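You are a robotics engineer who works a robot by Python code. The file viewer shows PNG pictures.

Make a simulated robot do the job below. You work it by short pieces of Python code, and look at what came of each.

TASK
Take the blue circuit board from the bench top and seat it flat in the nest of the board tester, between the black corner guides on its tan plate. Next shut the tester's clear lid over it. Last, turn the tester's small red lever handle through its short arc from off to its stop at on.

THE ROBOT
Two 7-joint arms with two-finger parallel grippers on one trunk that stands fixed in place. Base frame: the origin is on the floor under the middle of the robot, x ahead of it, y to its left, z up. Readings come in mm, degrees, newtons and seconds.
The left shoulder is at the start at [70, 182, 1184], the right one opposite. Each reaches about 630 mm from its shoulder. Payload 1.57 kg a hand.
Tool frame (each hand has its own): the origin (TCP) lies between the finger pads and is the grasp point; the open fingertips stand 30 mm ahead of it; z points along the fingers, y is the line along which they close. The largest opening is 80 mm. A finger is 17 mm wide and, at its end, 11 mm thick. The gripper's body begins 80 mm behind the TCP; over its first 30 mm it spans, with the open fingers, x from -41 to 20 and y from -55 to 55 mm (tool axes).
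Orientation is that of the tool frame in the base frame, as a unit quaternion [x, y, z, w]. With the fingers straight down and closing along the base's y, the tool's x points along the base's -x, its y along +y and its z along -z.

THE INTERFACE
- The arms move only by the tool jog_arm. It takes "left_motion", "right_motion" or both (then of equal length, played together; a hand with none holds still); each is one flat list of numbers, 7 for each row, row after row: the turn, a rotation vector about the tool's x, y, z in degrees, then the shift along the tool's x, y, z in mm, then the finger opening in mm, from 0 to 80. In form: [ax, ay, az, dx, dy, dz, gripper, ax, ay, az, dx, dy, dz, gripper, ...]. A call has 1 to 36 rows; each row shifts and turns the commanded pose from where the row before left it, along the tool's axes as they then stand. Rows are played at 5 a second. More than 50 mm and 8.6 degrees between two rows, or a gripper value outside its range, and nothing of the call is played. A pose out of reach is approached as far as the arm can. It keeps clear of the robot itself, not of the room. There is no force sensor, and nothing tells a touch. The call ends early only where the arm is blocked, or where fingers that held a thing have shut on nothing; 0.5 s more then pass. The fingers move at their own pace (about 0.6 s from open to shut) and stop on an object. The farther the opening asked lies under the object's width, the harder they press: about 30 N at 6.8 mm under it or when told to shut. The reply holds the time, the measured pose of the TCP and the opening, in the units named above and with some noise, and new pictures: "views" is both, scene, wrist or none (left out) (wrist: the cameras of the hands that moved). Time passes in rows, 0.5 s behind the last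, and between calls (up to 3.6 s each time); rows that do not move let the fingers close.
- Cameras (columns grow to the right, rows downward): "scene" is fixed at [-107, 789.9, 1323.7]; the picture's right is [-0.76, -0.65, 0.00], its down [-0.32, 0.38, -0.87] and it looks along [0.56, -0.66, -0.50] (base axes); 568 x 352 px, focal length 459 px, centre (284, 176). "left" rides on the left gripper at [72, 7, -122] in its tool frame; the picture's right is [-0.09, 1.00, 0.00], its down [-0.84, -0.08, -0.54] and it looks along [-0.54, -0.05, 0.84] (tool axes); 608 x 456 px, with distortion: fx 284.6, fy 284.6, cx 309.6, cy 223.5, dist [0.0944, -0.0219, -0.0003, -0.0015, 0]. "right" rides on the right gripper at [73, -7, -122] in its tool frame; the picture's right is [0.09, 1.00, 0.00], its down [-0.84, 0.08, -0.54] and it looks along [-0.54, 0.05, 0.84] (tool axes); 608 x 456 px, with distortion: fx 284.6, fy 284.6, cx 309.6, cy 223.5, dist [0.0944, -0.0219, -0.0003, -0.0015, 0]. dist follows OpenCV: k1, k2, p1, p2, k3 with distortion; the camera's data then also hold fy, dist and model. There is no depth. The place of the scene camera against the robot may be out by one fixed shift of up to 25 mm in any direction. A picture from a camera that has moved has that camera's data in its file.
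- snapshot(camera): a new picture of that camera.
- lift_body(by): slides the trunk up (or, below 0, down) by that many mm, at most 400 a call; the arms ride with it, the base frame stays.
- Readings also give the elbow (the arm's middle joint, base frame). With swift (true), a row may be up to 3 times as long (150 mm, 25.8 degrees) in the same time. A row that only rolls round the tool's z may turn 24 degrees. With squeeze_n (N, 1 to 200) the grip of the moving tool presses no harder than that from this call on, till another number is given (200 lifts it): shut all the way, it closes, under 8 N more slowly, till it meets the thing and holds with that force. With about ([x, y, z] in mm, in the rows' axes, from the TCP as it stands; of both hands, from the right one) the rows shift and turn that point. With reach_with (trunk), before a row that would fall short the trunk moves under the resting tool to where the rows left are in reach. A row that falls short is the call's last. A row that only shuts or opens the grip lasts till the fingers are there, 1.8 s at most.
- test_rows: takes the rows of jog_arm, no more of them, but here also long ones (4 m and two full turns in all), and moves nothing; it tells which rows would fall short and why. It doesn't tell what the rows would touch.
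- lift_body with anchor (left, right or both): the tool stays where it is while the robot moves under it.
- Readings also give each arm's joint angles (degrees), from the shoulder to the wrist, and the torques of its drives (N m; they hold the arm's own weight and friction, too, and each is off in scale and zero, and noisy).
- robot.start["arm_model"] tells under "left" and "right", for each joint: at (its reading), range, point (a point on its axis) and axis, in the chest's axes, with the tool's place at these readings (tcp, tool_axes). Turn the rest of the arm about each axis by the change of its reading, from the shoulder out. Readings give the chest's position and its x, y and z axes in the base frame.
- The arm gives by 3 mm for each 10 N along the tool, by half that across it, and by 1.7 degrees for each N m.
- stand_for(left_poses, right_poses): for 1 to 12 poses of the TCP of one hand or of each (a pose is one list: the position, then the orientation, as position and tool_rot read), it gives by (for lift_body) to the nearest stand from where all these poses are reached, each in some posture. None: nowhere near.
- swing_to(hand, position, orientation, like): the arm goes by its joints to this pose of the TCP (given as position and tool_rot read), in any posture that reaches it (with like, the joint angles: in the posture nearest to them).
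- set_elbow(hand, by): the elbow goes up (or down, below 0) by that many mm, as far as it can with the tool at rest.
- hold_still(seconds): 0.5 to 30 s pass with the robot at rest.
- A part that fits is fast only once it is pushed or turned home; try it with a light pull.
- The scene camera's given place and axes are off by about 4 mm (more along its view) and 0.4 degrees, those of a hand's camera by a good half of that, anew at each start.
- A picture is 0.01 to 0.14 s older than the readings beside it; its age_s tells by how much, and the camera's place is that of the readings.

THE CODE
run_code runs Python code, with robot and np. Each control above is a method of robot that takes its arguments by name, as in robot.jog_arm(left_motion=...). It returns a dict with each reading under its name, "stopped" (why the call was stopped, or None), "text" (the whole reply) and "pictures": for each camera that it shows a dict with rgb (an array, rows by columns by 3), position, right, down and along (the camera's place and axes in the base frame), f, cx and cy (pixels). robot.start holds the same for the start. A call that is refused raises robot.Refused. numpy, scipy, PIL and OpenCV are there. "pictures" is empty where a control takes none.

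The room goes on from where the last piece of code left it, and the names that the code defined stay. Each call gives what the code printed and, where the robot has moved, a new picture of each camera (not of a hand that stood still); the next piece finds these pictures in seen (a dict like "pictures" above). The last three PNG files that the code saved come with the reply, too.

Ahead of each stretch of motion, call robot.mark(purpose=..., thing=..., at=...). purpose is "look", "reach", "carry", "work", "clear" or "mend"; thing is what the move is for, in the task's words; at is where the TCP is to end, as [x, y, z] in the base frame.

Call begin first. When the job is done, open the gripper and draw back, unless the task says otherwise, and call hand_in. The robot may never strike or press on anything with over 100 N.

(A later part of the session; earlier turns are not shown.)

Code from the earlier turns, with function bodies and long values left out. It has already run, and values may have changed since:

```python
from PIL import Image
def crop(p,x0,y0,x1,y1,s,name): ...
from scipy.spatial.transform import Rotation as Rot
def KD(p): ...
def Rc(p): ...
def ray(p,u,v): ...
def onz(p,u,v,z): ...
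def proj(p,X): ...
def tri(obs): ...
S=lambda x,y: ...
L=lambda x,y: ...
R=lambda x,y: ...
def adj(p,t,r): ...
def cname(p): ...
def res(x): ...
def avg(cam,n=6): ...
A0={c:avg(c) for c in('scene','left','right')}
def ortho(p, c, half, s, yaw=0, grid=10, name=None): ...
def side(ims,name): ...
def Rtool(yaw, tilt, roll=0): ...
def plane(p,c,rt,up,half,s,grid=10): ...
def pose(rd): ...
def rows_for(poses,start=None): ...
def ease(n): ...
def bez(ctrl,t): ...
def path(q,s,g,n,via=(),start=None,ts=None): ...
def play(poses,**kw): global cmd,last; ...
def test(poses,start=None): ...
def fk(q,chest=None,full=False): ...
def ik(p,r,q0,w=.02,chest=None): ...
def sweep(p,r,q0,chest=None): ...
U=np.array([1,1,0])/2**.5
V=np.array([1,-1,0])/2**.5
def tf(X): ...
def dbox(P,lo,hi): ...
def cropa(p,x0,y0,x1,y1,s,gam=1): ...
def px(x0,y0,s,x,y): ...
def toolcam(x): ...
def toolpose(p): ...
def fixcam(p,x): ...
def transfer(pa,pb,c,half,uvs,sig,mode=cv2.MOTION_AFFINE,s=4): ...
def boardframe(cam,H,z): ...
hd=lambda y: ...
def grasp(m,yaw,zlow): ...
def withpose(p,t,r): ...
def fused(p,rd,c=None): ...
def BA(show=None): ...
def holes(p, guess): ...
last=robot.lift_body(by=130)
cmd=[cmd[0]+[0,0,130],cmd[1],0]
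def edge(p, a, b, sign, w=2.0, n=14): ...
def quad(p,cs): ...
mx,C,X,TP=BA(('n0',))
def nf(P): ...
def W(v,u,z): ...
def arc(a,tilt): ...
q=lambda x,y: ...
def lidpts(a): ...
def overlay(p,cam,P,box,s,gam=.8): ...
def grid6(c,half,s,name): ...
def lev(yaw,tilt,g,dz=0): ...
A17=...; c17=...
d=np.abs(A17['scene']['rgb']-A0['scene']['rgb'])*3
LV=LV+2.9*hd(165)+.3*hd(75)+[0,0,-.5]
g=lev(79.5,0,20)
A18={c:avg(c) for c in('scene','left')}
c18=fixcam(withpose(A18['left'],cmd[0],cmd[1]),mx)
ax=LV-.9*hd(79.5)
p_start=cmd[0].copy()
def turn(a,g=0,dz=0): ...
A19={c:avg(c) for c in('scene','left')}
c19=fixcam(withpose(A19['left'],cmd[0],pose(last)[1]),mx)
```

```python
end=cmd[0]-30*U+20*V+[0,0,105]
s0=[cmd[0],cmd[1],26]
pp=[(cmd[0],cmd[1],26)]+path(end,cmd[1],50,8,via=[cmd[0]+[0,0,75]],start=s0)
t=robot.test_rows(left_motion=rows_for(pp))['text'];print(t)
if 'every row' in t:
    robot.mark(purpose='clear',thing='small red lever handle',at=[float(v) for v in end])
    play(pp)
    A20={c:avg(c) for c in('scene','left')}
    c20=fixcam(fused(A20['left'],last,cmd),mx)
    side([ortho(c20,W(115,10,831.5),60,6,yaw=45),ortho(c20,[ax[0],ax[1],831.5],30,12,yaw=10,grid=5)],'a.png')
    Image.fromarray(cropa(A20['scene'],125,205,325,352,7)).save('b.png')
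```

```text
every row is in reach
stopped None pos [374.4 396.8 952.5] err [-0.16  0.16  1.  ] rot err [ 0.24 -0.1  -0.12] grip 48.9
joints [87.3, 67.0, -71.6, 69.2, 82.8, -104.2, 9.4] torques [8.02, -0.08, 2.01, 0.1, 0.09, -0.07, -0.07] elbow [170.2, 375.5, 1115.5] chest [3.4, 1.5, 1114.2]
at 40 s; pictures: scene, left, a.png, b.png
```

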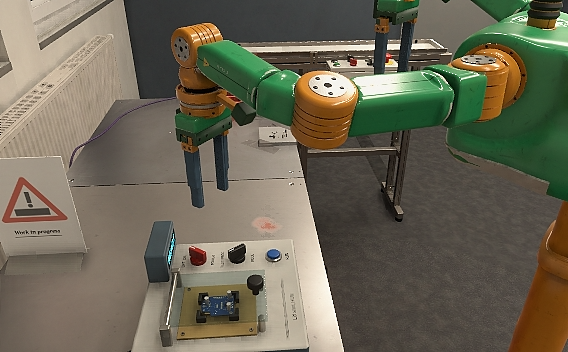

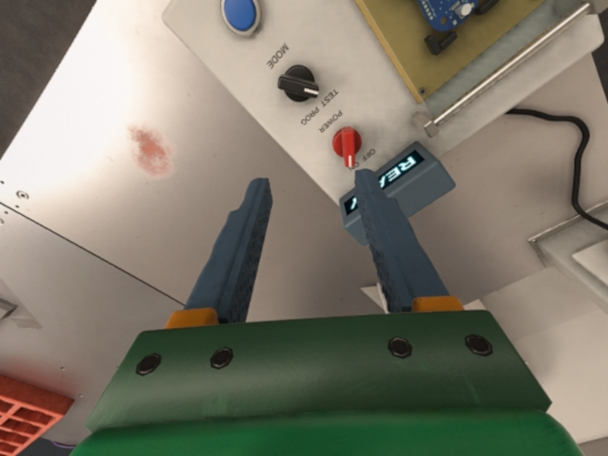

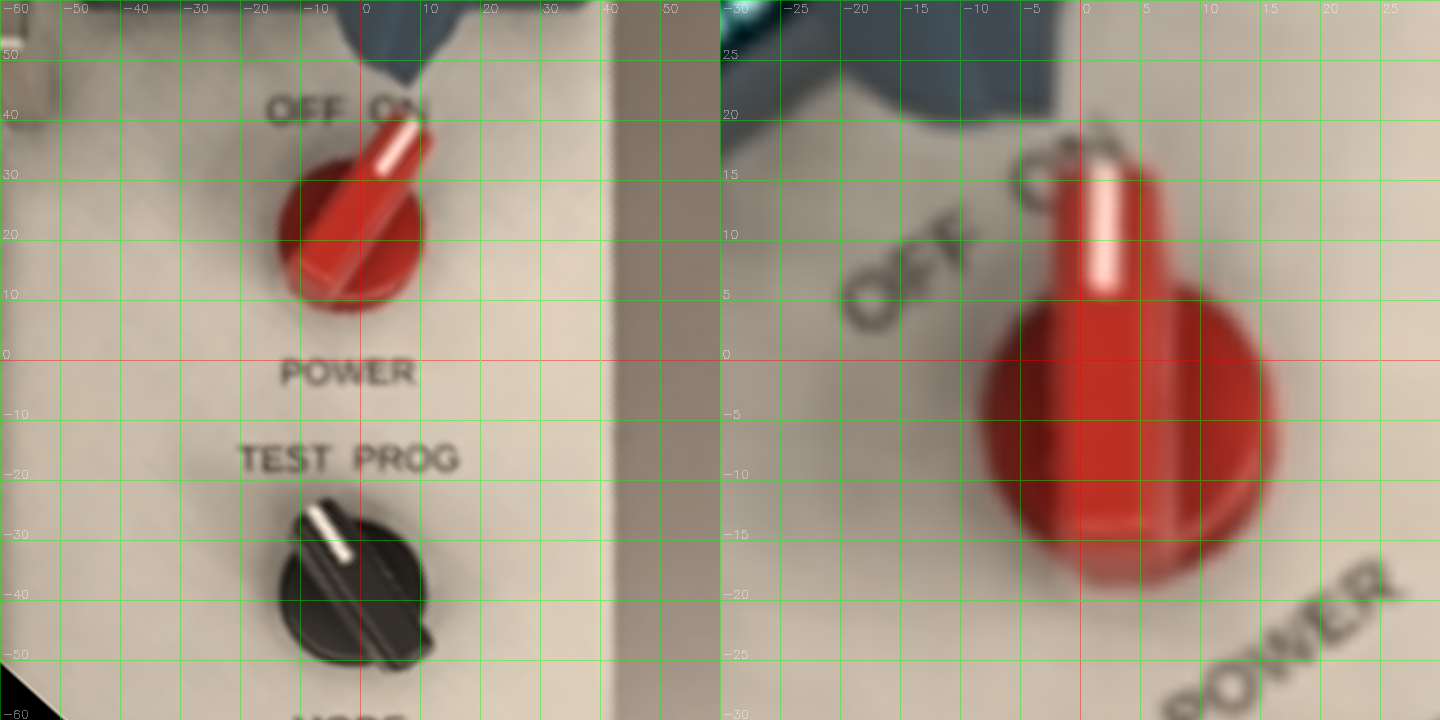

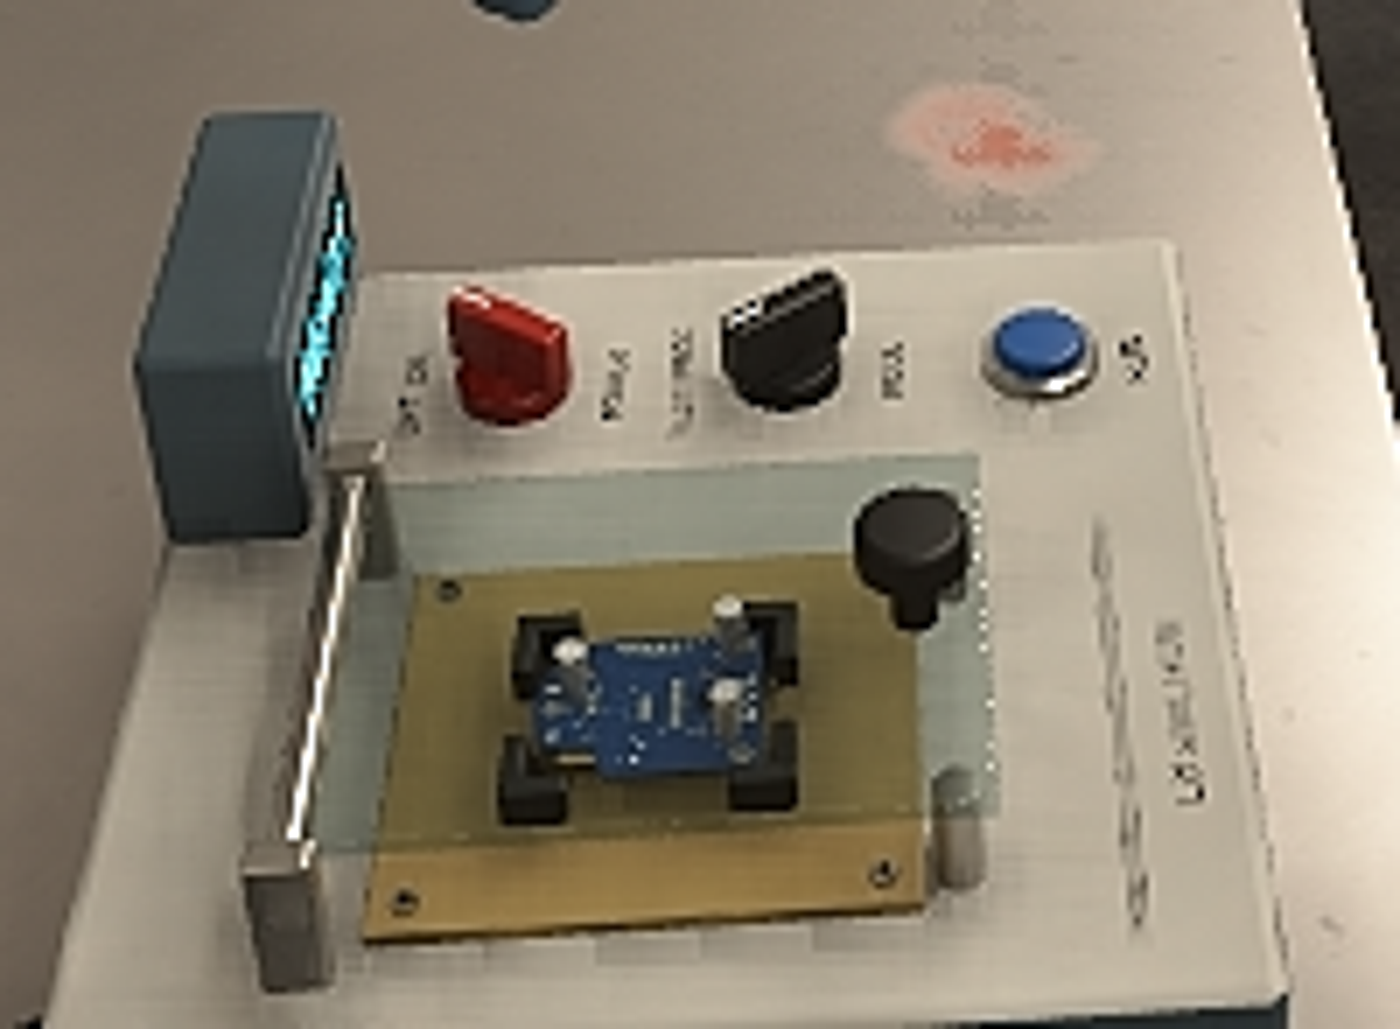

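Request:
hand_in()

```text
Handed in.
```

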